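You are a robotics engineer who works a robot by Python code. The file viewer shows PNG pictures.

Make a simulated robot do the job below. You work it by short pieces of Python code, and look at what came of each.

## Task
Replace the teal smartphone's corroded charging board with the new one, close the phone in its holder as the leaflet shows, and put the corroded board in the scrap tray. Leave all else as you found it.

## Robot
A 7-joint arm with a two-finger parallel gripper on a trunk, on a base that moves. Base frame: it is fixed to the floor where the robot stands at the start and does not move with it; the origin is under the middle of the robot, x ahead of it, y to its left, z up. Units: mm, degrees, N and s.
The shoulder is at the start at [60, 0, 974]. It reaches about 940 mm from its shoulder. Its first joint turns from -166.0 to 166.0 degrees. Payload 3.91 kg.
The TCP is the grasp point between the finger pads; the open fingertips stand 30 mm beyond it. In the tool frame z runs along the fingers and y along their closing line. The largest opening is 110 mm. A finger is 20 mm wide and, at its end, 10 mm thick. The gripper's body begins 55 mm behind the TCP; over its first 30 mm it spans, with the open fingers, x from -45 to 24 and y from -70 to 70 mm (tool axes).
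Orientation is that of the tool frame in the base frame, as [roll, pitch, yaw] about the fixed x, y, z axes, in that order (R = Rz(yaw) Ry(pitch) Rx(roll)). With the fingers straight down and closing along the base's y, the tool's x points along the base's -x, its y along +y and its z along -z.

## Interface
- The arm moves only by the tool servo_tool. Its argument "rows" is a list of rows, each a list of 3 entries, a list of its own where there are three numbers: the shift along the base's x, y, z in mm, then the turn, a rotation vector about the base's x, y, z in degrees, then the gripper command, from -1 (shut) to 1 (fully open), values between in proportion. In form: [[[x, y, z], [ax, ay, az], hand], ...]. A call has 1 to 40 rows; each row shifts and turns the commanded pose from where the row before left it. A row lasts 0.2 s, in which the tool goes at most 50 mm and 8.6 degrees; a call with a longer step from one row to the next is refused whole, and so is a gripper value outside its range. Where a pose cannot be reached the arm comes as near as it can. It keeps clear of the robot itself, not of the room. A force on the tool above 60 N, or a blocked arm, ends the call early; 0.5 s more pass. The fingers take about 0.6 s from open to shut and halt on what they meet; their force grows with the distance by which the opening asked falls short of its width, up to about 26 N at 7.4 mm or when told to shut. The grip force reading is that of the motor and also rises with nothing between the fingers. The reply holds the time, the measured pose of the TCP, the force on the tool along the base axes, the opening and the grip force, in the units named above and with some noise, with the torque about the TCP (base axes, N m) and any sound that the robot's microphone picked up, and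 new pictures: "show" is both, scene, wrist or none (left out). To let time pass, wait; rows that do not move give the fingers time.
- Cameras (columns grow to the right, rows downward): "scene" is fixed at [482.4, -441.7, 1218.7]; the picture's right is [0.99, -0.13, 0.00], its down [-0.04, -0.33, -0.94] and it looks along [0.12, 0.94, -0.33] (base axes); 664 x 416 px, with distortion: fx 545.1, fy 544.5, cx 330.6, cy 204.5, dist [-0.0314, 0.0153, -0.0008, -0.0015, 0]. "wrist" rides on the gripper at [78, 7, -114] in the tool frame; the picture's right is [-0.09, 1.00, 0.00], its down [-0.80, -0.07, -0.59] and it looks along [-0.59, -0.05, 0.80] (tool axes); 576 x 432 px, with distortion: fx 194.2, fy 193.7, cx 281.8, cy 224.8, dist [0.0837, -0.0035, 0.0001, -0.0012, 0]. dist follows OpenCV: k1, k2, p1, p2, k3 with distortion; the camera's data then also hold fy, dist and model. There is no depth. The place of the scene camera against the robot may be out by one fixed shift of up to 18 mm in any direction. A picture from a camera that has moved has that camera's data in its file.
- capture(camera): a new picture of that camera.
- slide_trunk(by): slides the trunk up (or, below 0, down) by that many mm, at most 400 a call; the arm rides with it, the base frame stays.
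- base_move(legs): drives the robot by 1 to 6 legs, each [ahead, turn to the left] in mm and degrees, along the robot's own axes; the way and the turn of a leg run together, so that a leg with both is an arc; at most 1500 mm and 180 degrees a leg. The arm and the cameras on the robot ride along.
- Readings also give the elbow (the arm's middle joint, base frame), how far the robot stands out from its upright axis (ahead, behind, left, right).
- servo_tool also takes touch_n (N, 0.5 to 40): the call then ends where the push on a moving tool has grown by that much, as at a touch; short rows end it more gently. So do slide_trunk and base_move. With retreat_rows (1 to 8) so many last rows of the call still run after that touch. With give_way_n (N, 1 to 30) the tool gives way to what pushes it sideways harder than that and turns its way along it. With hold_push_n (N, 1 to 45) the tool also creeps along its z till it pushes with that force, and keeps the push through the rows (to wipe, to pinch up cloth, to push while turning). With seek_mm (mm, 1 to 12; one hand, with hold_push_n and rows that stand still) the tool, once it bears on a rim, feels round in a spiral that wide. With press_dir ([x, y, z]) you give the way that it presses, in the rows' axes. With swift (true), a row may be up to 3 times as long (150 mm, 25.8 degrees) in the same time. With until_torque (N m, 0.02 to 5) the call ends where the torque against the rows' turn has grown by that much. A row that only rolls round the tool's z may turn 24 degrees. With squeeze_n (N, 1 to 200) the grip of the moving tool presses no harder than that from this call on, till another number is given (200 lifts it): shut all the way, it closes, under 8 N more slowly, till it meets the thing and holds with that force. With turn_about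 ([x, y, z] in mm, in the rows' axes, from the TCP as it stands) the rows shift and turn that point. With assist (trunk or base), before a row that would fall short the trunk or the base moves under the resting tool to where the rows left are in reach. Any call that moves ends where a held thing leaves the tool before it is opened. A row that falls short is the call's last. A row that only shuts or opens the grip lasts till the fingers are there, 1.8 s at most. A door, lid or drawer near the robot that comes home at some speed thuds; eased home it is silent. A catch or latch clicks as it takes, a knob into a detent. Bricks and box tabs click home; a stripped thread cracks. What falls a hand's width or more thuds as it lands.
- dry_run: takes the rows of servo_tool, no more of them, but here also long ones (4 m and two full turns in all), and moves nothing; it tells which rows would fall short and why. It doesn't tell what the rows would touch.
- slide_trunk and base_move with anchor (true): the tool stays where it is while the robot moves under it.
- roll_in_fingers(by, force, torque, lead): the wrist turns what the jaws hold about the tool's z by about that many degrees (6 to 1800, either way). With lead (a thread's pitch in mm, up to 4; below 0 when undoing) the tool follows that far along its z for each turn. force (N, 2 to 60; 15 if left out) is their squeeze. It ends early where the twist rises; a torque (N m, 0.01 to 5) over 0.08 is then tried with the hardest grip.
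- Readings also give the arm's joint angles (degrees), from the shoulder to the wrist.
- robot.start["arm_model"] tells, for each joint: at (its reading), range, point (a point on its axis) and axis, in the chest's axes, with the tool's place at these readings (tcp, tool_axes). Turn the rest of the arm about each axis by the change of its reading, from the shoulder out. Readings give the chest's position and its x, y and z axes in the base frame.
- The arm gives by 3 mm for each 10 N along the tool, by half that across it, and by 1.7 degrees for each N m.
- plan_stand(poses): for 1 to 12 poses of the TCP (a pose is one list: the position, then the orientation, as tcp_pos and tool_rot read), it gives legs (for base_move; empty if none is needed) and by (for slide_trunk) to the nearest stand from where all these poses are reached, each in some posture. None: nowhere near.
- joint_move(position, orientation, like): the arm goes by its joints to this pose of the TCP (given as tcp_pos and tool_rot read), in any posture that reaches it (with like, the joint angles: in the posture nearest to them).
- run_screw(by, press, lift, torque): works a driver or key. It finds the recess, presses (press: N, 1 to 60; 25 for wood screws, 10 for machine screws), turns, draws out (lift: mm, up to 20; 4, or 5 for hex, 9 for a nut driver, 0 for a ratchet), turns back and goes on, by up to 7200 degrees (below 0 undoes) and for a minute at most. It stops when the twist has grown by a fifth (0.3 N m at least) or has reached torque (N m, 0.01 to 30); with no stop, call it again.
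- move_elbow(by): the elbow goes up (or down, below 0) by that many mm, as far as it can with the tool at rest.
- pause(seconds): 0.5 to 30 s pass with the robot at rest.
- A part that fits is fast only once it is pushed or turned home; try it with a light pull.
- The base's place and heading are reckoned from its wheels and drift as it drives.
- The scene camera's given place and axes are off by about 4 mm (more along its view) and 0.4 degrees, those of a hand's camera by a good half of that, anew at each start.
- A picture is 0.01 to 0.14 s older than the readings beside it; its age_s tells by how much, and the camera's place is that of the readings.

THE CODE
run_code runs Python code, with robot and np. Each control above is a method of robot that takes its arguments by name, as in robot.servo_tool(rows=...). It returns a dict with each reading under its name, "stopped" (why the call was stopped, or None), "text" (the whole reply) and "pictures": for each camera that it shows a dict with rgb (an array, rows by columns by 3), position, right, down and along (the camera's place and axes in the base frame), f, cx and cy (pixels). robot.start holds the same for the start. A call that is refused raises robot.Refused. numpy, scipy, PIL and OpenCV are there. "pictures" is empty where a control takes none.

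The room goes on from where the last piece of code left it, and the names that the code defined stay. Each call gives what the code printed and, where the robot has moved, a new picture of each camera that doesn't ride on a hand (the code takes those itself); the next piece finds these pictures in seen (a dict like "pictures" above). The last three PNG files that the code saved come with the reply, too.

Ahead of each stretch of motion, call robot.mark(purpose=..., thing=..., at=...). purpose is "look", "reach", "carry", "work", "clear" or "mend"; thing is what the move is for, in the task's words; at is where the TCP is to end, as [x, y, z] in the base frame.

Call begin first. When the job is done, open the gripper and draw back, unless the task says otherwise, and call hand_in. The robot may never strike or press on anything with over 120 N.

Request:
begin()

```text
The code runs in /workdir/runs/start0.
time: 0.0
tcp_pos: [284.9, 306.5, 1063.3]
tool_rot: [-179.9, 0.0, -180.0]
contact_force: [-0.7, 0.4, -0.2]
ft_torque: [0.0, -0.02, -0.03]
opening: 110.1
grip_force: 0.1
joint angles: [-44.6, -0.1, 9.1, 110.2, 0.0, 69.9, 53.8]
elbow: [84.7, 30.5, 1354.1]
trunk travel left (down, up): [-419.0, 191.0]
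robot x, y, heading: [-0.7, 0.9, 0.0]
stands out: [338.0, 250.0, 376.0, 258.0]
chest position: [-0.3, 0.0, 974.0]
chest axes: [[1.0, 0.0, 0.0], [0.0, 1.0, -0.0002], [0.0, 0.0002, 1.0]]
at 0 s; pictures: scene
```

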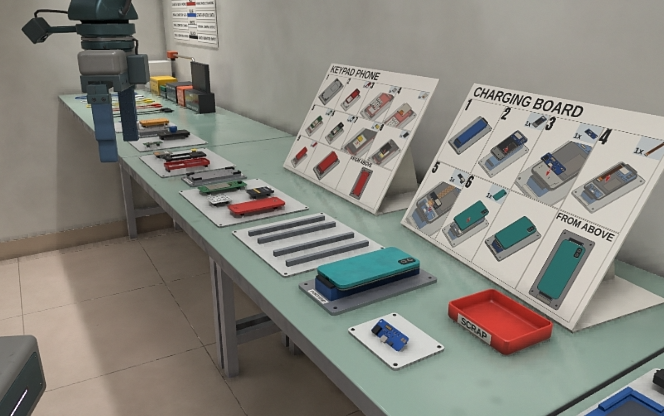

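```python
from PIL import Image
import cv2, json
print({k:v for k,v in robot.start.items() if k not in('pictures',)})
s=robot.capture(camera='scene'); w=robot.capture(camera='wrist')
ps=s['pictures']['scene']; pw=w['pictures']['wrist']
print({k:v for k,v in ps.items() if k!='rgb'});print({k:v for k,v in pw.items() if k!='rgb'})
def save(p,name,box=None,z=2):
    a=p['rgb'] if isinstance(p,dict) else p
    im=Image.fromarray(np.asarray(a).astype(np.uint8))
    if box: im=im.crop(box)
    im=im.resize((int(im.width*z),int(im.height*z)),Image.LANCZOS); im.save(name)
save(ps,'a.png',(390,70,664,340),5)
save(ps,'b.png',(280,220,570,390),5)
save(pw,'c.png',None,2)
```

```text
{'stopped': None, 'text': 'time: 0.0\ntcp_pos: [284.9, 306.5, 1063.3]\ntool_rot: [-179.9, 0.0, -180.0]\ncontact_force: [-0.7, 0.4, -0.2]\nft_torque: [0.0, -0.02, -0.03]\nopening: 110.1\ngrip_force: 0.1\njoint angles: [-44.6, -0.1, 9.1, 110.2, 0.0, 69.9, 53.8]\nelbow: [84.7, 30.5, 1354.1]\ntrunk travel left (down, up): [-419.0, 191.0]\nrobot x, y, heading: [-0.7, 0.9, 0.0]\nstands out: [338.0, 250.0, 376.0, 258.0]\nchest position: [-0.3, 0.0, 974.0]\nchest axes: [[1.0, 0.0, 0.0], [0.0, 1.0, -0.0002], [0.0, 0.0002, 1.0]]', 'time': 0.0, 'tcp_pos': [284.9, 306.5, 1063.3], 'tool_rot': [-179.9, 0.0, -180.0], 'contact_force': [-0.7, 0.4, -0.2], 'ft_torque': [0.0, -0.02, -0.03], 'opening': 110.1, 'grip_force': 0.1, 'joint angles': [-44.6, -0.1, 9.1, 110.2, 0.0, 69.9, 53.8], 'elbow': [84.7, 30.5, 1354.1], 'trunk travel left (down, up)': [-419.0, 191.0], 'robot x, y, heading': [-0.7, 0.9, 0.0], 'stands out': [338.0, 250.0, 376.0, 258.0], 'chest position': [-0.3, 0.0, 974.0], 'chest axes': [[1.0, 0.0, 0.0], [0.0, 1.0, -0.0002], [0.0, 0.0002, 1.0]], 'arm_model': {'at': [-44.64, -0.09, 9.12, 110.17, 0.01, 69.91, 53.76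], 'range': [[-164.0, 164.0], [-84.0, 118.0], [-147.0, 147.0], [2.0, 147.0], [-164.0, 164.0], [-115.0, 115.0], [-172.0, 172.0]], 'point': [[60.0, -0.1, -159.9], [60.0, -0.2, 0.1], [59.9, -0.3, 114.1], [81.9, 29.9, 380.1], [151.8, 125.2, 377.2], [283.9, 305.5, 295.4], [284.0, 305.5, 225.4]], 'axis': [[0.0, 0.0002, -1.0], [-0.7027, 0.7115, 0.0001], [-0.0011, -0.0012, 1.0], [-0.8066, 0.5912, -0.0001], [0.5553, 0.7575, -0.3434], [-0.8065, 0.5912, 0.0], [0.0001, 0.0002, -1.0]], 'slides': [False, False, False, False, False, False, False], 'tcp': [284.0, 305.5, 90.4], 'tool_axes': [[-1.0, 0.0, -0.0001], [0.0, 1.0, 0.0002], [0.0001, 0.0002, -1.0]]}}
{'position': array([ 482.4, -441.7, 1218.7]), 'right': array([ 0.9921, -0.1256,  0.    ]), 'down': array([-0.0414, -0.3271, -0.9441]), 'along': array([ 0.1185,  0.9366, -0.3297]), 'f': 545.1, 'cx': 330.6, 'cy': 204.5, 'fy': 544.5, 'dist': array([-0.0314,  0.0153, -0.0008, -0.0015,  0.    ]), 'model': 'radial', 'age_s': 0.074}
{'position': array([ 206.9,  312.7, 1177.1]), 'right': array([ 0.0881,  0.9961, -0.    ]), 'down': array([ 0.8014, -0.0709,  0.594 ]), 'along': array([ 0.5917, -0.0523, -0.8045]), 'f': 194.2, 'cx': 281.8, 'cy': 224.8, 'fy': 193.7, 'dist': array([ 0.0837, -0.0035,  0.0001, -0.0012,  0.    ]), 'model': 'radial', 'age_s': 0.045}
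at 0 s; pictures: a.png, b.png, c.png
```

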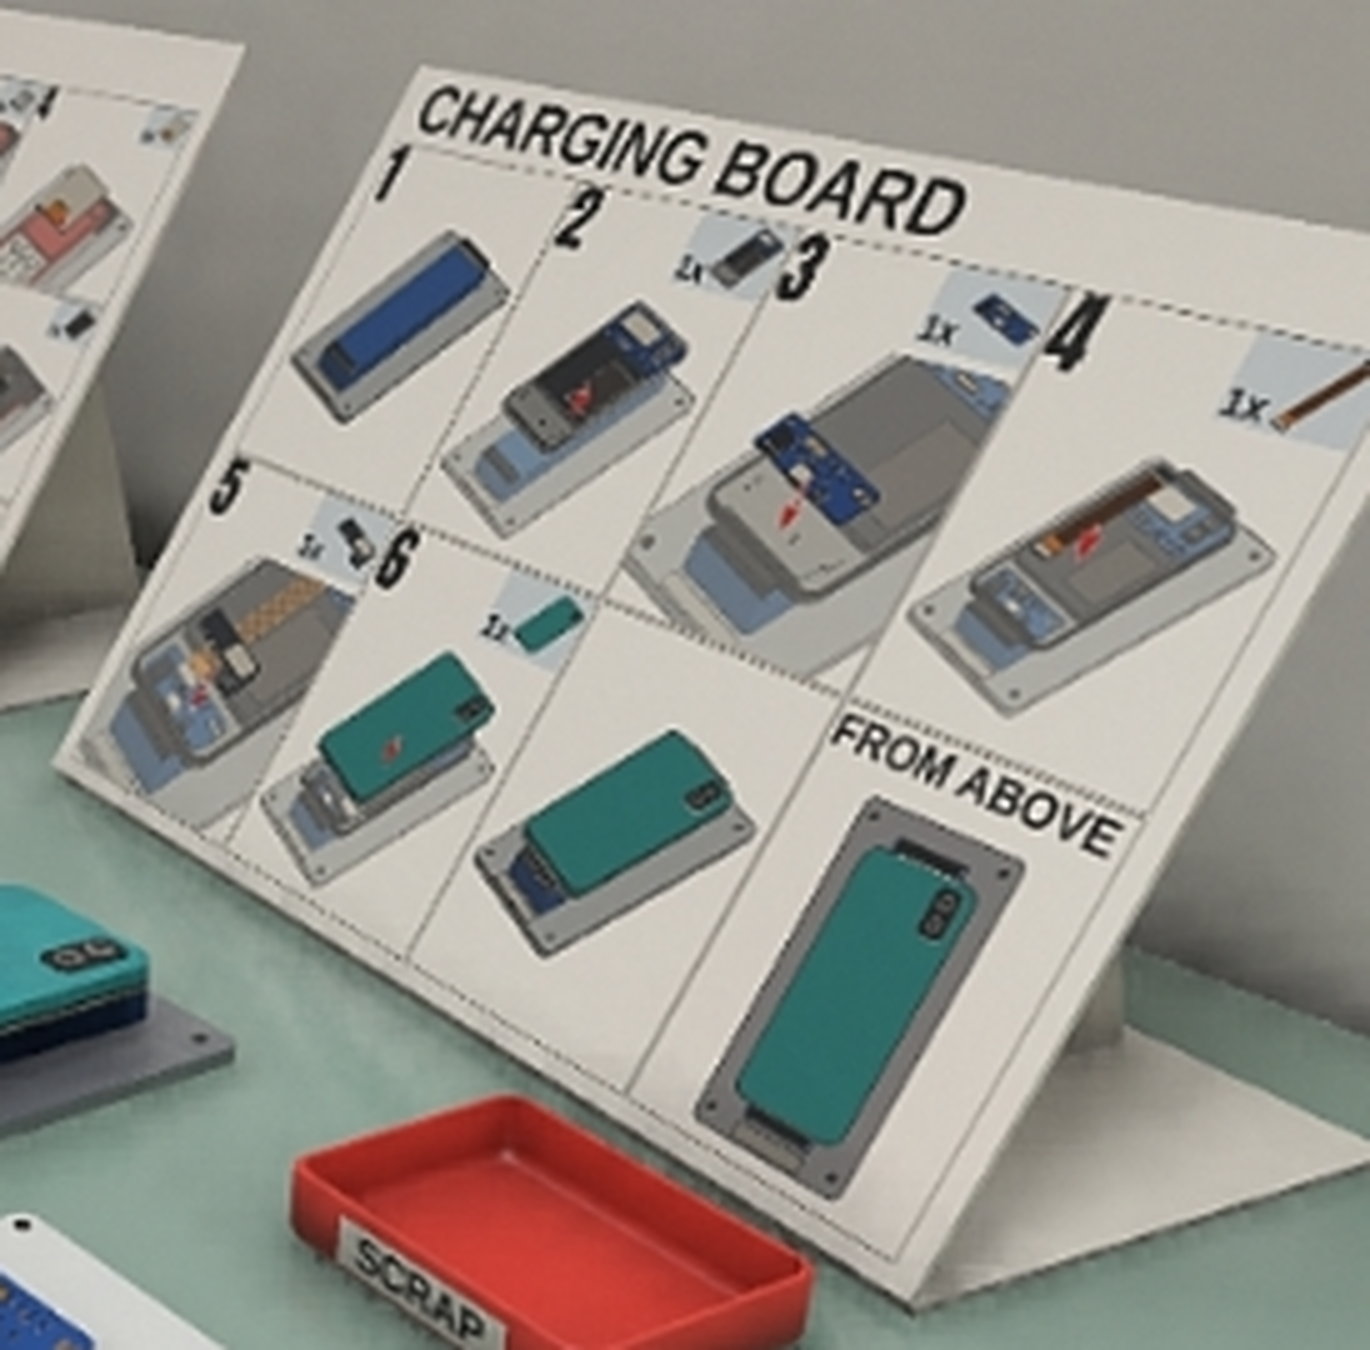

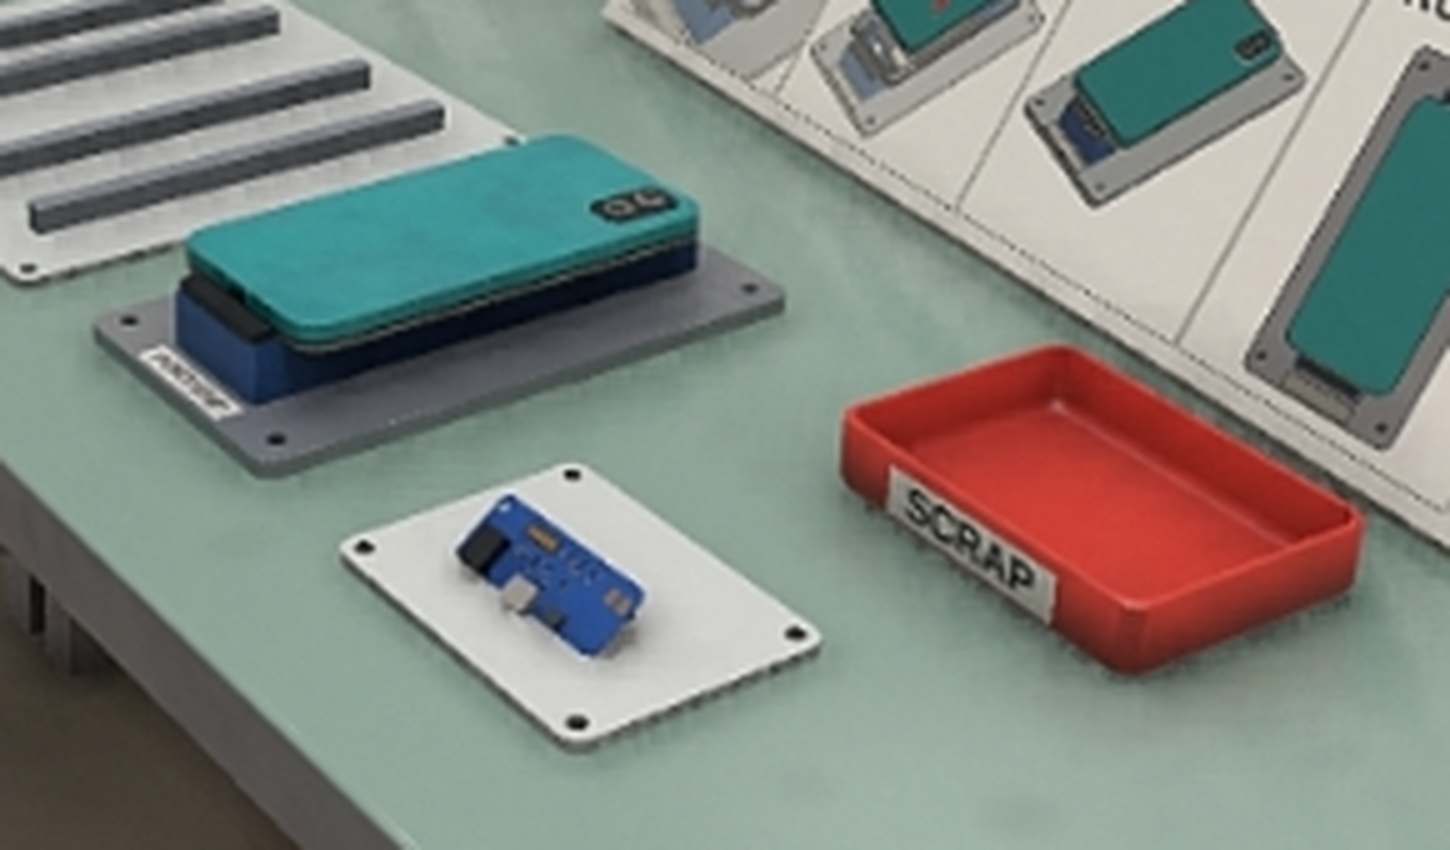

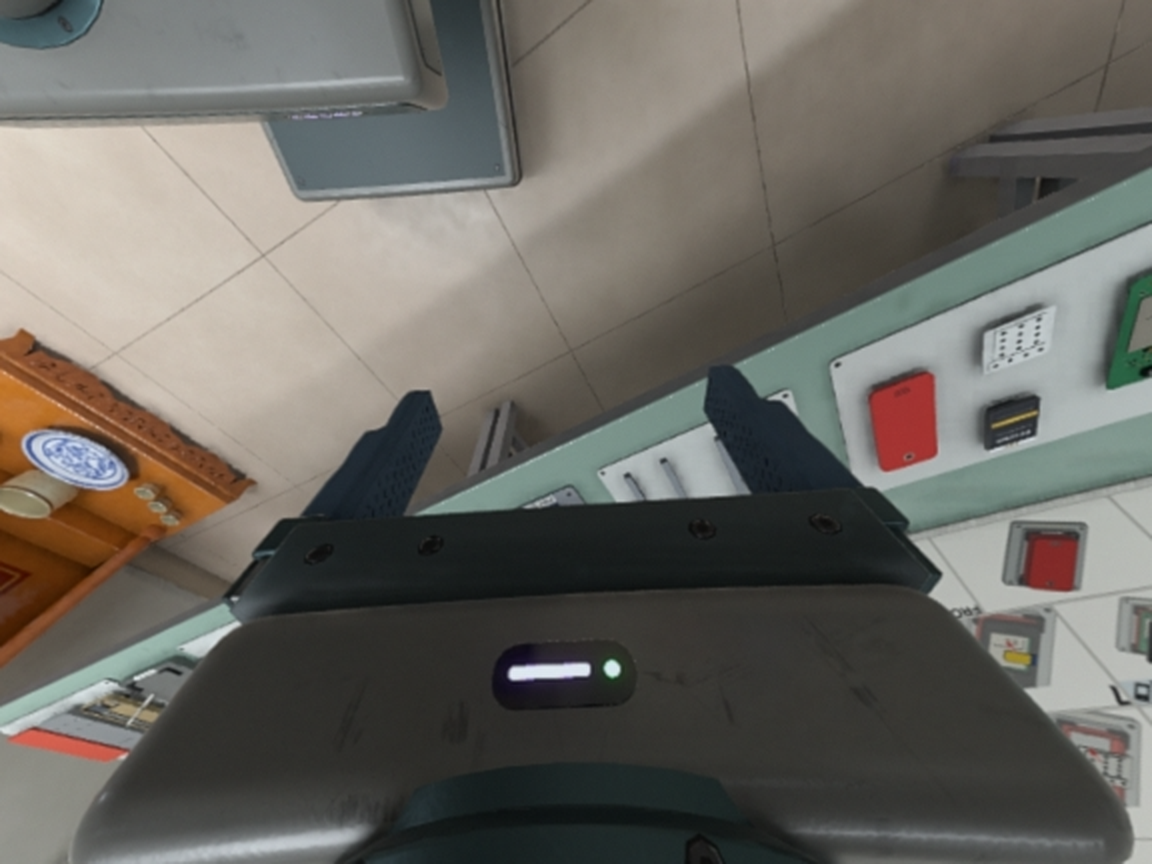

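```python
def grab(cam,n=8):
    ps=[robot.capture(camera=cam)['pictures'][cam] for i in range(n)]
    p=dict(ps[0]); p['rgb']=np.mean([q['rgb'].astype(np.float32) for q in ps],0)
    for k in('position','right','down','along'): p[k]=np.mean([q[k] for q in ps],0)
    p['sd']=np.std([q['rgb'].astype(np.float32) for q in ps],0).mean()
    return p
S0=grab('scene',24); W0=grab('wrist',12); print(S0['sd'],W0['sd'])
def Kof(p): return np.array([[p['f'],0,p['cx']],[0,p['fy'],p['cy']],[0,0,1.]])
def Rof(p):
    R=np.array([p['right'],p['down'],p['along']],float); u,_,v=np.linalg.svd(R); return u@v
def ray(p,uv):
    n=cv2.undistortPoints(np.array([[uv]],float),Kof(p),np.array(p['dist'],float))[0,0]
    d=Rof(p).T@np.array([n[0],n[1],1]); return d/np.linalg.norm(d)
def onz(p,uv,z):
    d=ray(p,uv); o=np.array(p['position'],float); return o+d*(z-o[2])/d[2]
def proj(p,P):
    P=np.atleast_2d(np.array(P,float)); c=(P-np.array(p['position']))@Rof(p).T
    x=c[:,0]/c[:,2];y=c[:,1]/c[:,2];k1,k2,p1,p2,k3=p['dist'];r=x*x+y*y
    g=1+k1*r+k2*r*r+k3*r**3
    xd=x*g+2*p1*x*y+p2*(r+2*x*x); yd=y*g+p1*(r+2*y*y)+2*p2*x*y
    return np.c_[xd*p['f']+p['cx'],yd*p['fy']+p['cy']]
def tri(obs):
    A=np.zeros((3,3));b=np.zeros(3)
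    for p,uv in obs:
        d=ray(p,uv);M=np.eye(3)-np.outer(d,d);A+=M;b+=M@np.array(p['position'])
    X=np.linalg.solve(A,b); return X,[np.round(proj(p,X)[0]-uv,1) for p,uv in obs]
src=np.float32([[474,83],[700,123.5],[573,331],[400.5,224]])
H=cv2.getPerspectiveTransform(src,np.float32([[0,0],[1600,0],[1600,1100],[0,1100]]))
im=cv2.warpPerspective(S0['rgb'],H,(1600,1100),flags=cv2.INTER_LANCZOS4)
save(np.clip(im,0,255),'a.png',None,1)
save(S0,'b.png',(220,200,450,325),6)
save(W0,'c.png',(230,130,576,290),4)
```

```text
0.74095774 6.999874
at 0 s; pictures: a.png, b.png, c.png
```

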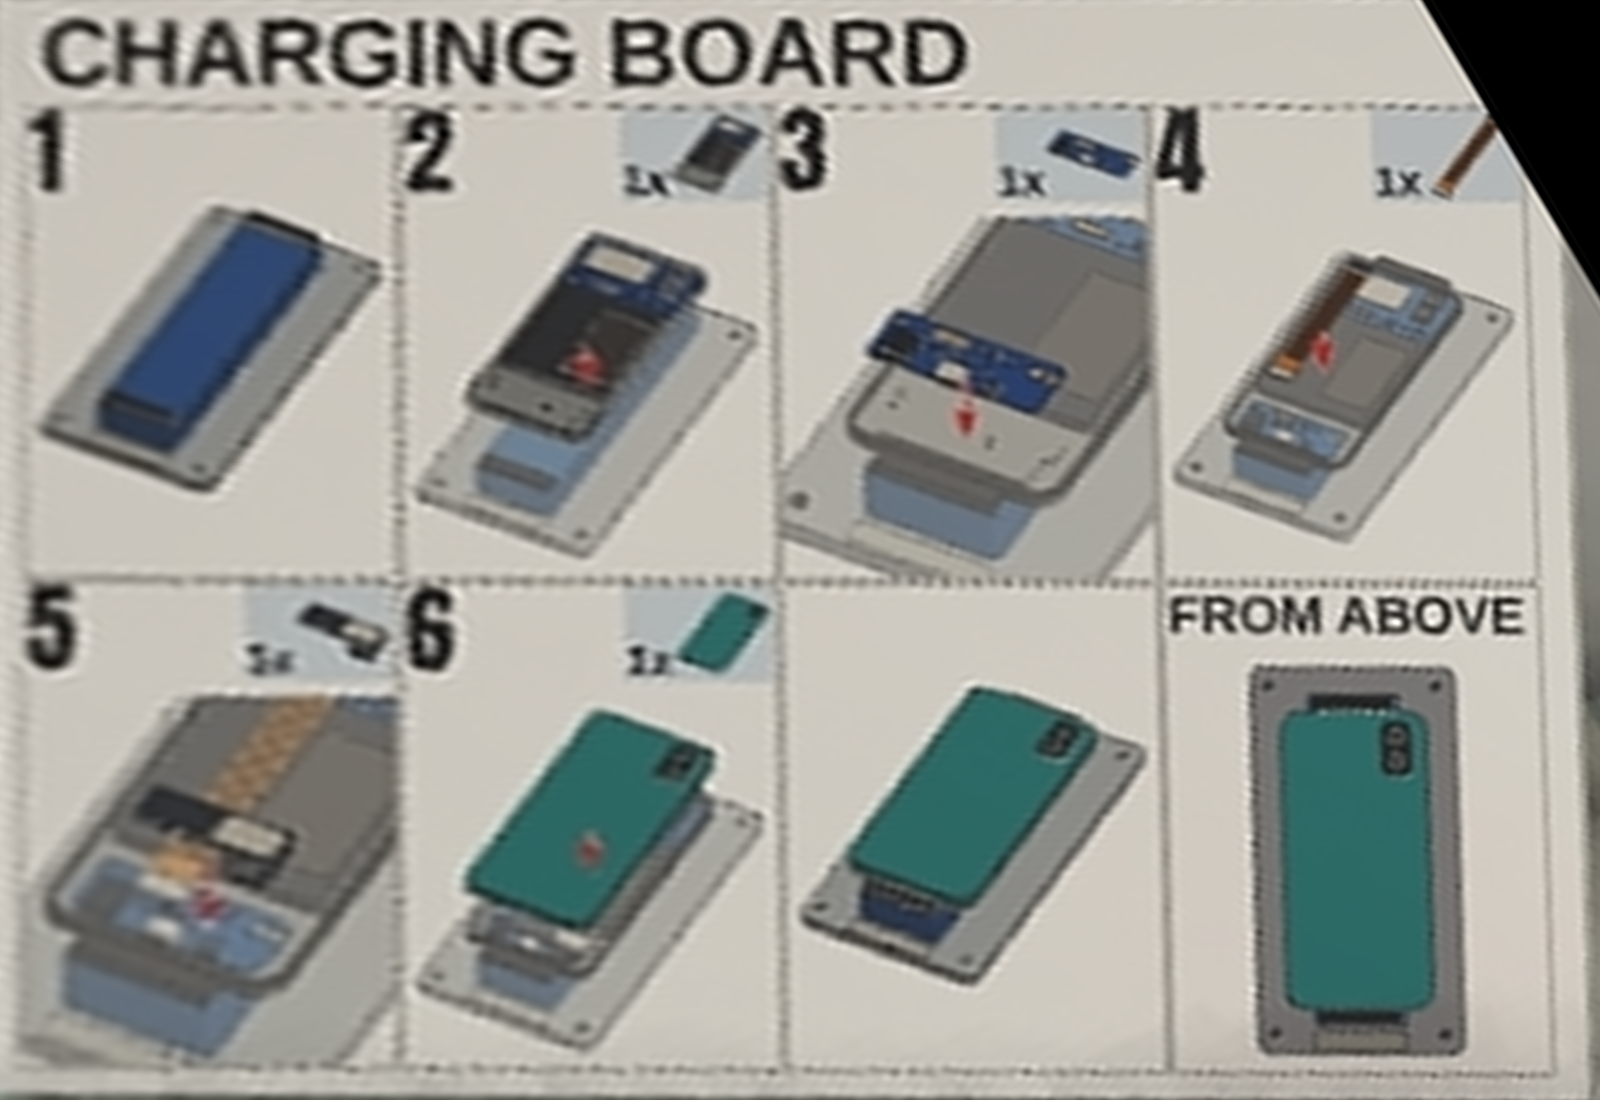

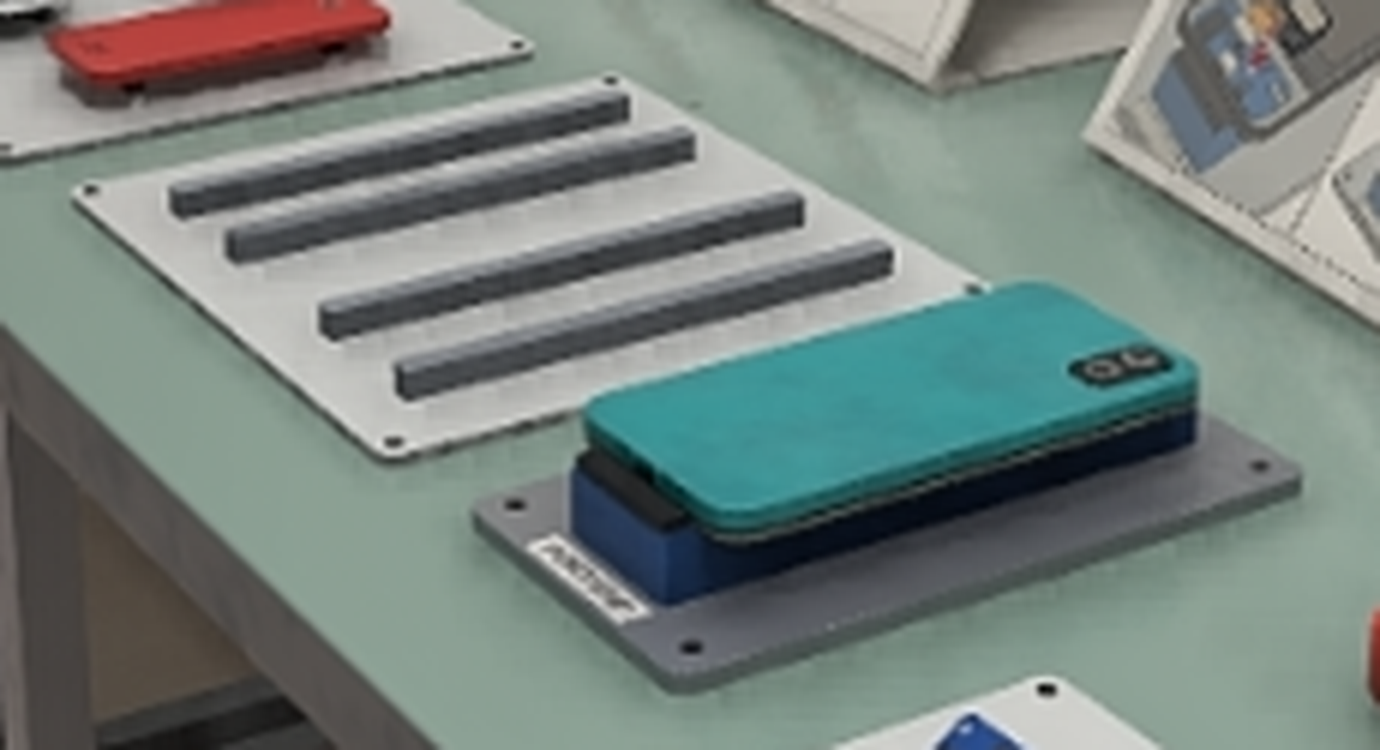

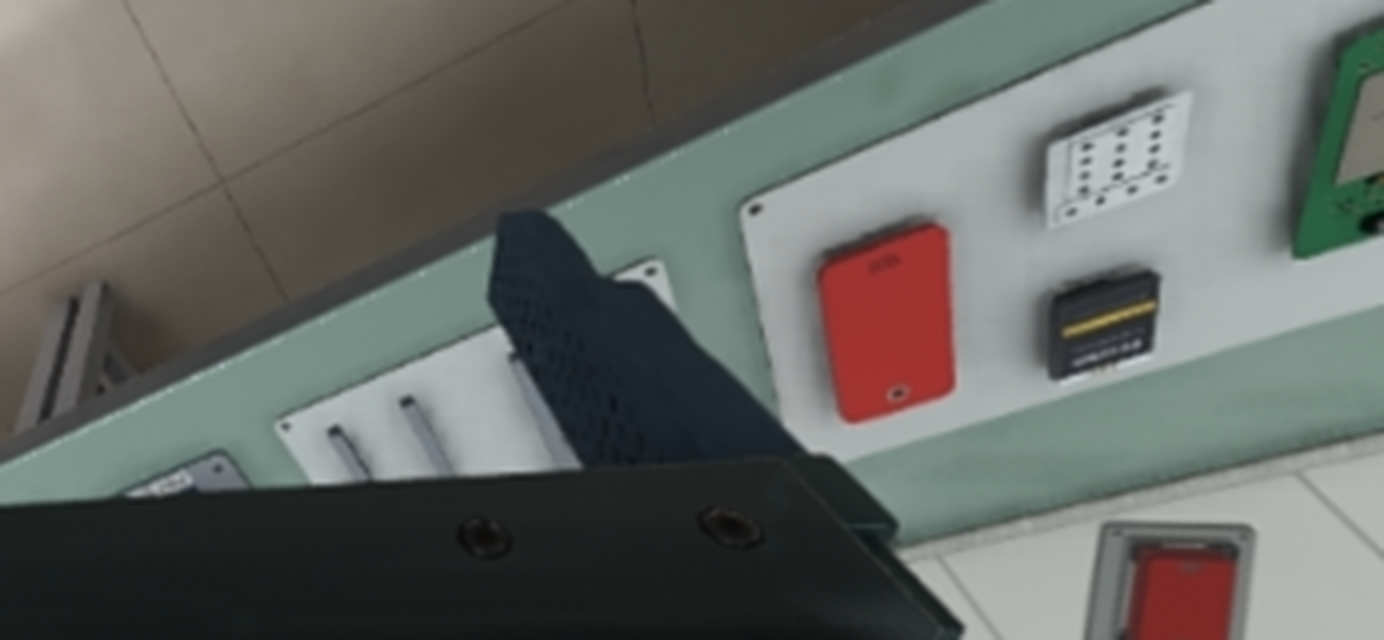

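```python
def zp(X,Y,o,z): return np.array([o[0]+X/z-.5,o[1]+Y/z-.5])
for a,b in [((90,189),(651,271)),((394,442),(286,426)),((514,504),(217,468)),((5,149),(755,209))]:
    print(tri([(S0,zp(*a,(220,200),6)),(W0,zp(*b,(230,130),4))]))
```

```text
(array([418.62467375, 514.22777216, 833.45746332]), [array([-2.3,  2.3]), array([1.2, 2.8])])
(array([504.70550739, 333.33319822, 830.48925686]), [array([-2.4,  2.5]), array([0.8, 2.2])])
(array([532.75998208, 290.54974194, 832.41114631]), [array([-2.5,  2.7]), array([0.8, 2.2])])
(array([390.14793219, 551.53508201, 833.79315301]), [array([-2.3,  2.2]), array([1.3, 3. ])])
at 0 s; pictures: none, as the robot has not moved
```

```python
from PIL import ImageDraw
def over(p,name,box,z,pts=(),lines=(),gam=1.0):
    a=255*(np.clip(p['rgb'],0,255)/255.)**gam
    im=Image.fromarray(a.astype(np.uint8)).crop(box); im=im.resize((int(im.width*z),int(im.height*z)),Image.BICUBIC)
    d=ImageDraw.Draw(im)
    f=lambda P:[tuple((q+.5-np.array(box[:2]))*z) for q in proj(p,P)]
    for q in (f(pts) if len(pts) else []): d.ellipse([q[0]-3,q[1]-3,q[0]+3,q[1]+3],outline=(255,0,0))
    for L in lines: d.line(f(L),fill=(255,255,0),width=1)
    im.save(name)
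T=np.array([284.9,306.5,1063.3])
pts=[T+[sx*10,sy,-30] for sx in(-1,1) for sy in(-65,-55,55,65)]
over(S0,'a.png',(60,30,170,180),8,pts,gam=.7)
def topview(p,name,c,ang,size,z,s=3,gam=1.0,grid=None):
    # picture right = -v (robot's right), up = +u
    a=np.radians(ang);u=np.array([np.cos(a),np.sin(a),0]);v=np.array([-np.sin(a),np.cos(a),0])
    W,Hh=int(size[0]*s),int(size[1]*s)
    jj,ii=np.meshgrid(np.arange(W),np.arange(Hh))
    P=np.array([c[0],c[1],z])+((Hh/2-ii)/s)[...,None]*u+((W/2-jj)/s)[...,None]*v
    uv=proj(p,P.reshape(-1,3)).reshape(Hh,W,2).astype(np.float32)
    im=cv2.remap(np.asarray(p['rgb'],np.float32),uv[...,0],uv[...,1],cv2.INTER_CUBIC)
    im=(255*(np.clip(im,0,255)/255)**gam).astype(np.uint8)
    if name:
        I=Image.fromarray(im);d=ImageDraw.Draw(I)
        if grid:
            for k in range(-50,51):
                x=W/2-k*grid*s;y=Hh/2-k*grid*s
                d.line([x,0,x,8],fill=(255,255,0));d.text((x+2,8),str(k*grid),fill=(255,255,0))
                d.line([0,y,8,y],fill=(255,255,0));d.text((10,y-5),str(k*grid),fill=(255,255,0))
                for m in range(-50,51):
                    yy=Hh/2-m*grid*s; d.ellipse([x-1,yy-1,x+1,yy+1],fill=(255,255,0))
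        I.save(name)
    return im
topview(S0,'b.png',(650,250),25.5,(800,450),832,1.8,grid=50)
```

```text
at 0 s; pictures: a.png, b.png
```

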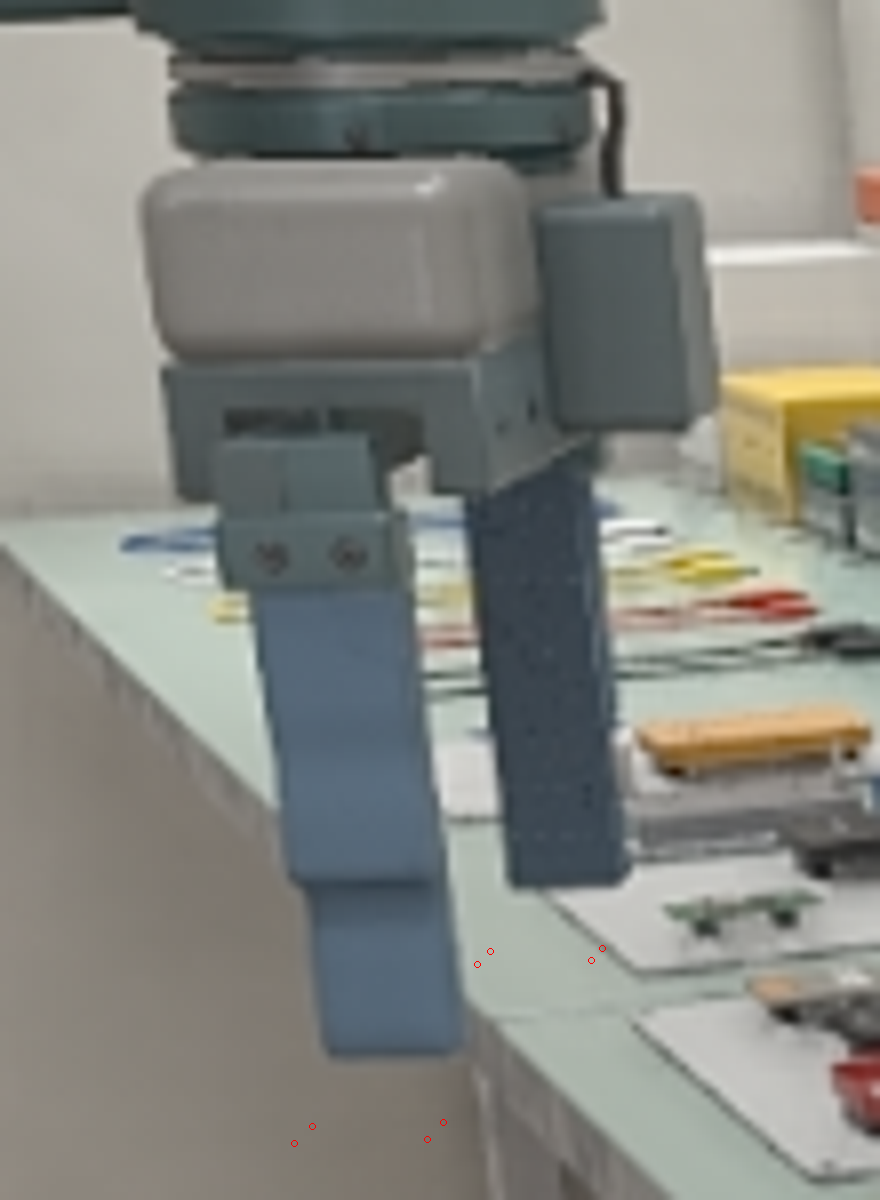

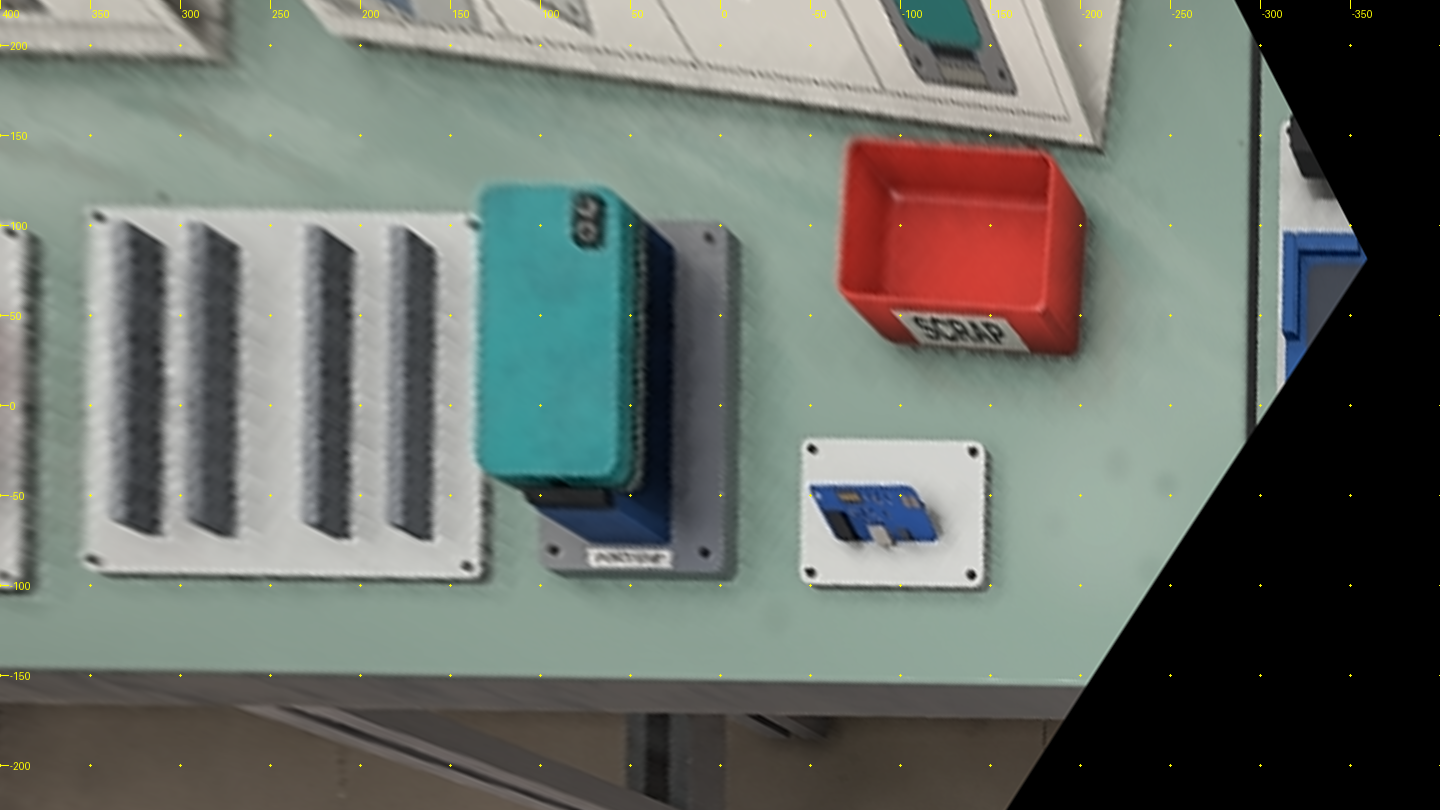

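```python
from scipy.optimize import least_squares
from scipy.spatial.transform import Rotation as Ro
def adj(p,x):
    q=dict(p); R=Rof(p)@Ro.from_rotvec(np.radians(x[3:6])).as_matrix().T
    q['position']=np.array(p['position'])+x[:3]; q['right'],q['down'],q['along']=R; return q
fo=[(T+[-10,-65,-30],zp(325,1058,(60,30),8)),(T+[10,-65,-30],zp(457,1056,(60,30),8)),(T+[-10,55,-30],zp(508,888,(60,30),8)),(T+[10,55,-30],zp(622,886,(60,30),8))]
prs=[(zp(*a,(220,200),6),zp(*b,(230,130),4)) for a,b in [((90,189),(651,271)),((394,442),(286,426)),((514,504),(217,468)),((5,149),(755,209))]]
def res(x):
    q=adj(S0,x); r=[(proj(q,P)[0]-uv)/.5 for P,uv in fo]
    for a,b in prs:
        X,_=tri([(q,a),(W0,b)]); r+=[(proj(q,X)[0]-a)/1,(proj(W0,X)[0]-b)/1]
    return np.r_[np.concatenate(r),x[:3]/10,x[3:]/.3]
xs=least_squares(res,np.zeros(6)).x; print(xs.round(2)); S0a=adj(S0,xs)
for a,b in prs: print(tri([(S0a,a),(W0,b)]))
for nm,uv,z in [('phone',(368,266),850),('board',(390,335),830),('scrap',(500,315),840),('park1',(321,250),832),('park2',(292,229),832)]:
    P=onz(S0a,uv,z); print(nm,P.round(0))
    r=robot.dry_run(rows=[[list(P+[0,0,80]-T),[0,0,24.7],1],[[0,0,-55],[0,0,0],1]]); print(r['text'])
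pts=[T+[sx*10,sy,-30] for sx in(-1,1) for sy in(-65,-55,55,65)]
over(W0,'a.png',(130,160,450,290),4.5,pts,gam=.6)
save(S0,'b.png',(345,305,450,375),12)
```

```text
[ -4.04  -1.16 -10.87  -0.1   -0.23   0.2 ]
(array([417.3841009 , 515.73959409, 823.77100603]), [array([ 0.2, -0.1]), array([-0.1, -0.2])])
(array([503.78291935, 331.85619026, 822.72923487]), [array([ 0.2, -0.2]), array([-0.1, -0.2])])
(array([531.76736638, 288.65882222, 825.17812039]), [array([ 0.2, -0.2]), array([-0. , -0.1])])
(array([388.73933229, 554.20606601, 823.3773859 ]), [array([ 0.1, -0.1]), array([-0.1, -0.2])])
phone [626. 286. 850.]
every row is in reach
board [625. 129. 830.]
every row is in reach
scrap [774. 143. 840.]
would fall short: row 1, 2 (row 1: the arm is stretched; short by 13.0 mm and 1.0 degrees; another posture of the arm reaches the last pose; with assist the robot looks for a place from which the rows are in reach)
park1 [566. 393. 832.]
every row is in reach
park2 [523. 493. 832.]
every row is in reach
at 0 s; pictures: scene, a.png, b.png
```

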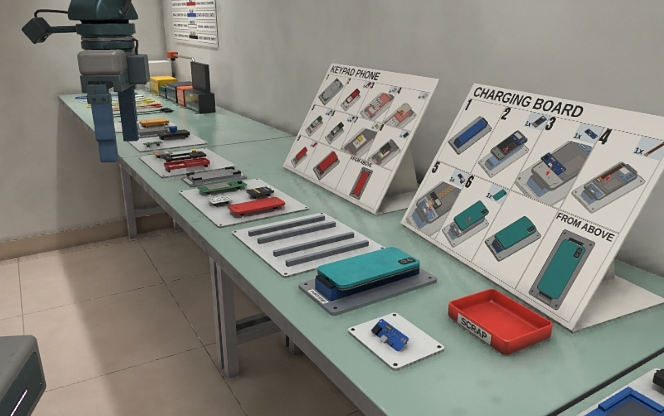

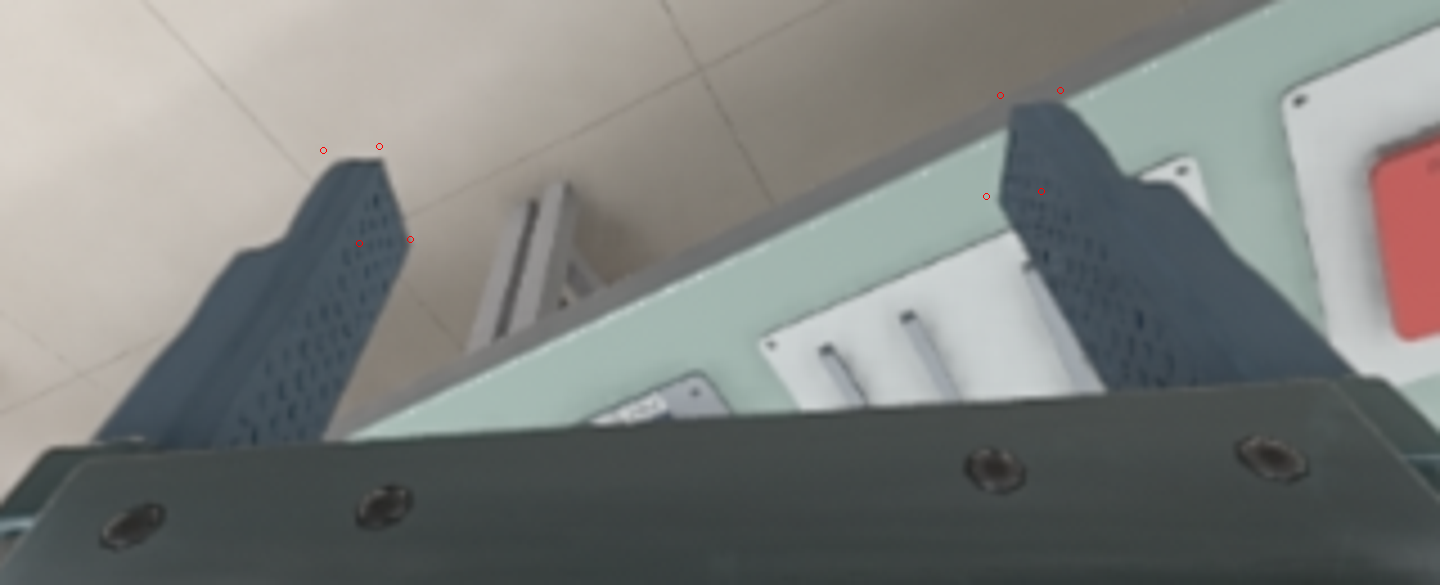

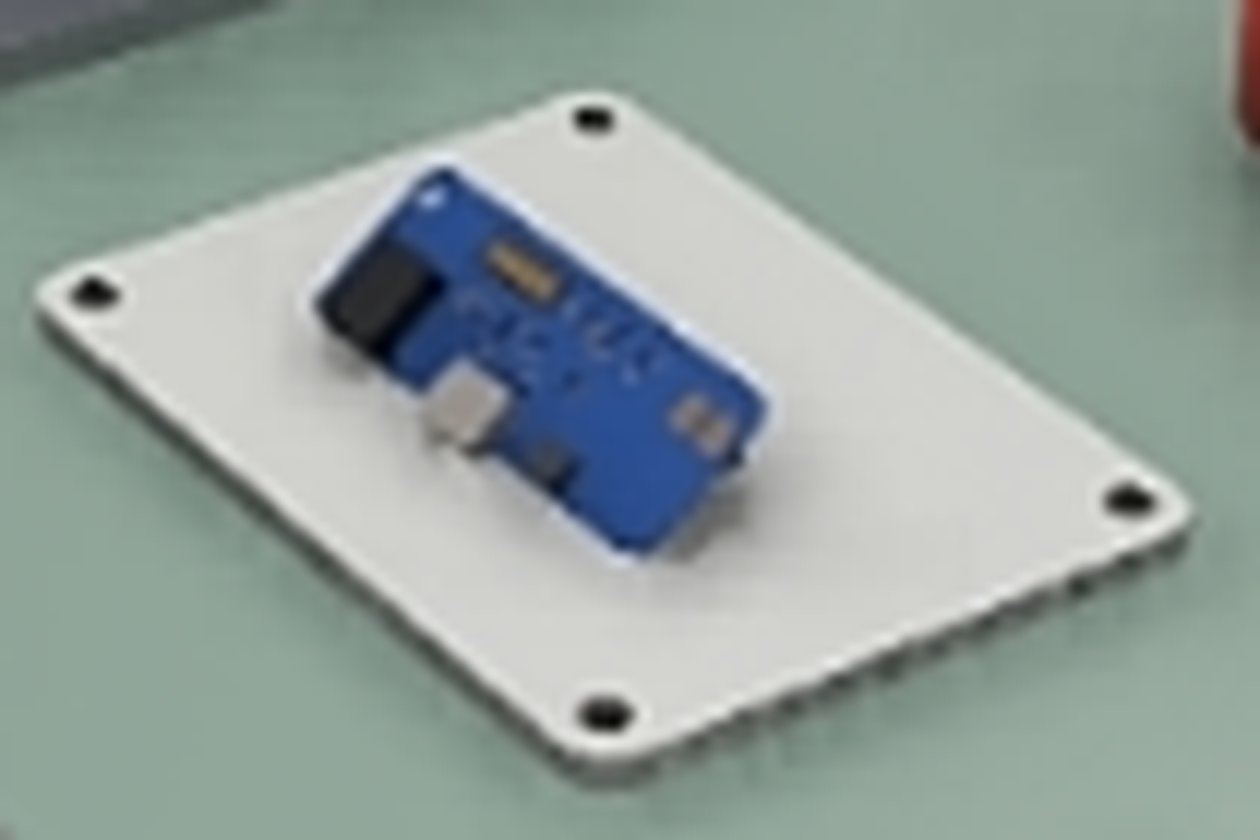

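```python
def RM(rpy): return Ro.from_euler('xyz',rpy,degrees=True)
def state(n=10):
    rs=[robot.capture(camera='wrist') for i in range(n)]
    return rs
r=robot.capture(camera='wrist'); print(r.keys()); print(r['text'])
ANG=24.7
def UV(a=None):
    a=np.radians(ANG if a is None else a); return np.array([np.cos(a),np.sin(a),0]),np.array([-np.sin(a),np.cos(a),0])
U,V=UV(); Z=np.array([0,0,1.])
def hand(o): return float(np.clip(o/55-1,-1,1))
def Rdown(yaw): return Ro.from_euler('z',yaw,degrees=True)*RM([180,0,180])
cmd={'p':T.copy(),'R':RM([-179.9,0,180]),'h':1.0}
LOG=[]
def brief(r):
    print('t',r['time'],'pos',r['tcp_pos'],'rot',r['tool_rot'],'F',r['contact_force'],'M',r['ft_torque'],'open',r['opening'],'gf',r['grip_force'],'stop',r['stopped'])
    for l in r['text'].split('\n'):
        if not l.split(':')[0] in ('time','tcp_pos','tool_rot','contact_force','ft_torque','opening','grip_force','joint angles','elbow','trunk travel left (down, up)','robot x, y, heading','stands out','chest position','chest axes'): print('  >',l)
def path_rows(wps,R=None,h=None,step=40,minn=1,hold=0,blend=25,hspan=(0,1),rspan=(0,1)):
    P=[cmd['p']]+[np.array(w,float) for w in wps]
    pts=[P[0]]
    for i in range(1,len(P)-1):
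        a,b,c=P[i-1],P[i],P[i+1]; la,lc=np.linalg.norm(b-a),np.linalg.norm(c-b)
        r=min(blend,la/2,lc/2); p0=b+(a-b)/la*r;p2=b+(c-b)/lc*r
        pts+=[(1-t)**2*p0+2*t*(1-t)*b+t*t*p2 for t in np.linspace(0,1,12)]
    pts.append(P[-1]); pts=np.array(pts); s=np.r_[0,np.cumsum(np.linalg.norm(np.diff(pts,axis=0),axis=1))]
    rv=np.zeros(3) if R is None else (R*cmd['R'].inv()).as_rotvec(degrees=True)
    n=int(max(minn,np.ceil(s[-1]/step*1.3),np.ceil(np.linalg.norm(rv)/8*1.35/(rspan[1]-rspan[0]))))
    t=np.linspace(0,1,n+1); e=.5*t+.5*(3*t*t-2*t**3)
    Q=np.c_[[np.interp(e*s[-1],s,pts[:,k]) for k in range(3)]].T
    er=np.clip((e-rspan[0])/(rspan[1]-rspan[0]),0,1)
    h=cmd['h'] if h is None else h
    rows=[[[float(x) for x in Q[i+1]-Q[i]],[float(x) for x in rv*(er[i+1]-er[i])],float(h if e[i+1]>hspan[0] else cmd['h'])] for i in range(n)]
    rows+=[[[0,0,0],[0,0,0],float(h)]]*hold
    return rows
def run(rows,**kw):
    r=robot.servo_tool(rows=rows,**kw)
    for d,a,h in rows:
        cmd['p']=cmd['p']+np.array(d); cmd['R']=Ro.from_rotvec(a,degrees=True)*cmd['R']; cmd['h']=h
    print('cmd',cmd['p'].round(2),cmd['R'].as_euler('xyz',degrees=True).round(2))
    if r['stopped']: cmd['p']=np.array(r['tcp_pos'],float)
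    LOG.append(r); brief(r); return r
def go(wps,R=None,h=None,step=40,minn=1,hold=0,blend=25,hspan=(0,1),rspan=(0,1),**kw):
    return run(path_rows(wps,R,h,step,minn,hold,blend,hspan,rspan),**kw)
robot.mark(purpose='reach',thing='back cover of the teal smartphone',at=[626,286,877])
r=go([[626,286,975]],Rdown(ANG),hand(96),step=45)
W1=grab('wrist',12); S1=grab('scene',8); W1['r']=r
save(W1,'a.png',(0,60,576,290),2.6)
```

```text
dict_keys(['stopped', 'text', 'taken', 'pictures'])
taken
cmd [626. 286. 975.] [ 180.     0.  -155.3]
t 2.8 pos [626.3, 283.7, 976.2] rot [180.0, 0.1, -155.1] F [-0.4, -0.4, 0.8] M [-0.01, 0.0, -0.03] open 96.1 gf 0.1 stop None
  > joints allow a turn about the tool's z of: [190.0, -190.0]
at 3 s; pictures: scene, a.png
```

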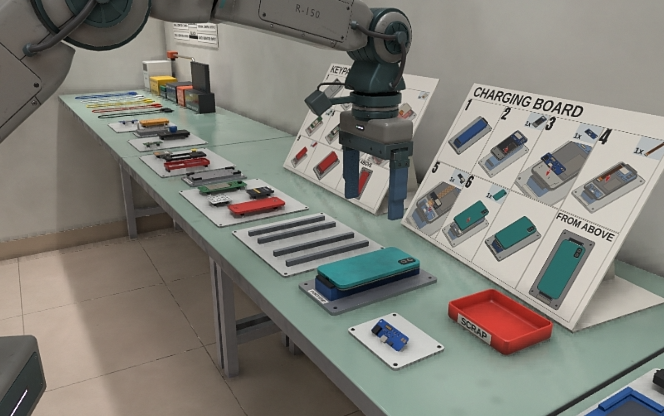

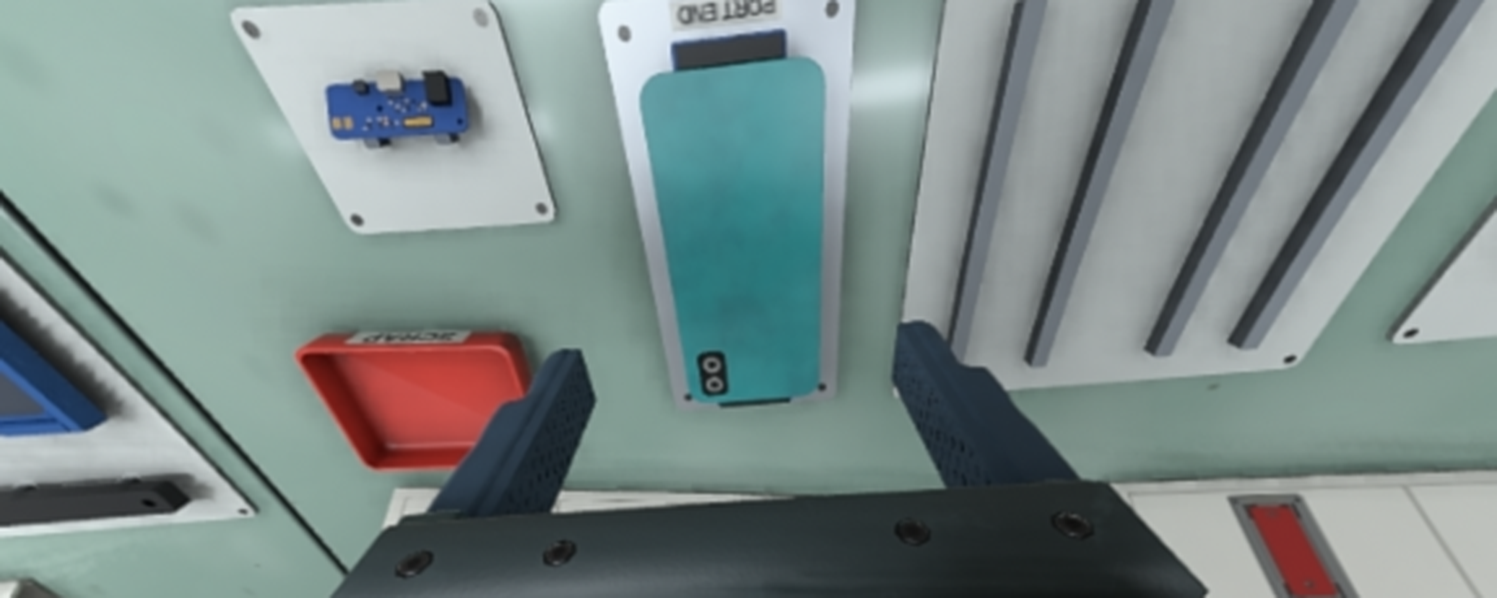

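```python
ps=[robot.capture(camera='wrist')['pictures']['wrist'] for i in range(8)]
print(np.array([p['position'] for p in ps])); print(np.array([p['along'] for p in ps]))
print(r['text'])
save(W1,'a.png',(0,0,576,290),2.6)
save(W1,'b.png',(80,50,230,160),9)
over(S1,'c.png',(320,130,430,230),10,gam=.7)
```

```text
[[ 552.6  257.4 1089.3]
 [ 552.6  257.4 1089.3]
 [ 552.6  257.4 1089.3]
 [ 552.6  257.4 1089.3]
 [ 552.6  257.4 1089.3]
 [ 552.6  257.4 1089.3]
 [ 552.6  257.4 1089.3]
 [ 552.6  257.4 1089.3]]
[[ 0.5596  0.2009 -0.8041]
 [ 0.5596  0.2009 -0.8041]
 [ 0.5596  0.2009 -0.8041]
 [ 0.5596  0.2009 -0.8041]
 [ 0.5596  0.2009 -0.8041]
 [ 0.5596  0.2009 -0.8041]
 [ 0.5596  0.2009 -0.8041]
 [ 0.5596  0.2009 -0.8041]]
time: 2.8
tcp_pos: [626.3, 283.7, 976.2]
tool_rot: [180.0, 0.1, -155.1]
contact_force: [-0.4, -0.4, 0.8]
ft_torque: [-0.01, 0.0, -0.03]
opening: 96.1
grip_force: 0.1
joint angles: [-24.4, 42.5, 4.4, 61.5, -3.0, 76.1, 3.5]
elbow: [315.9, 121.8, 1228.3]
joints allow a turn about the tool's z of: [190.0, -190.0]
trunk travel left (down, up): [-419.0, 191.0]
robot x, y, heading: [-0.7, 0.9, 0.0]
stands out: [678.0, 250.0, 346.0, 258.0]
chest position: [-0.4, -0.1, 974.0]
chest axes: [[1.0, 0.0, 0.0001], [0.0, 1.0, 0.0], [-0.0001, 0.0, 1.0]]
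at 3 s; pictures: a.png, b.png, c.png
```

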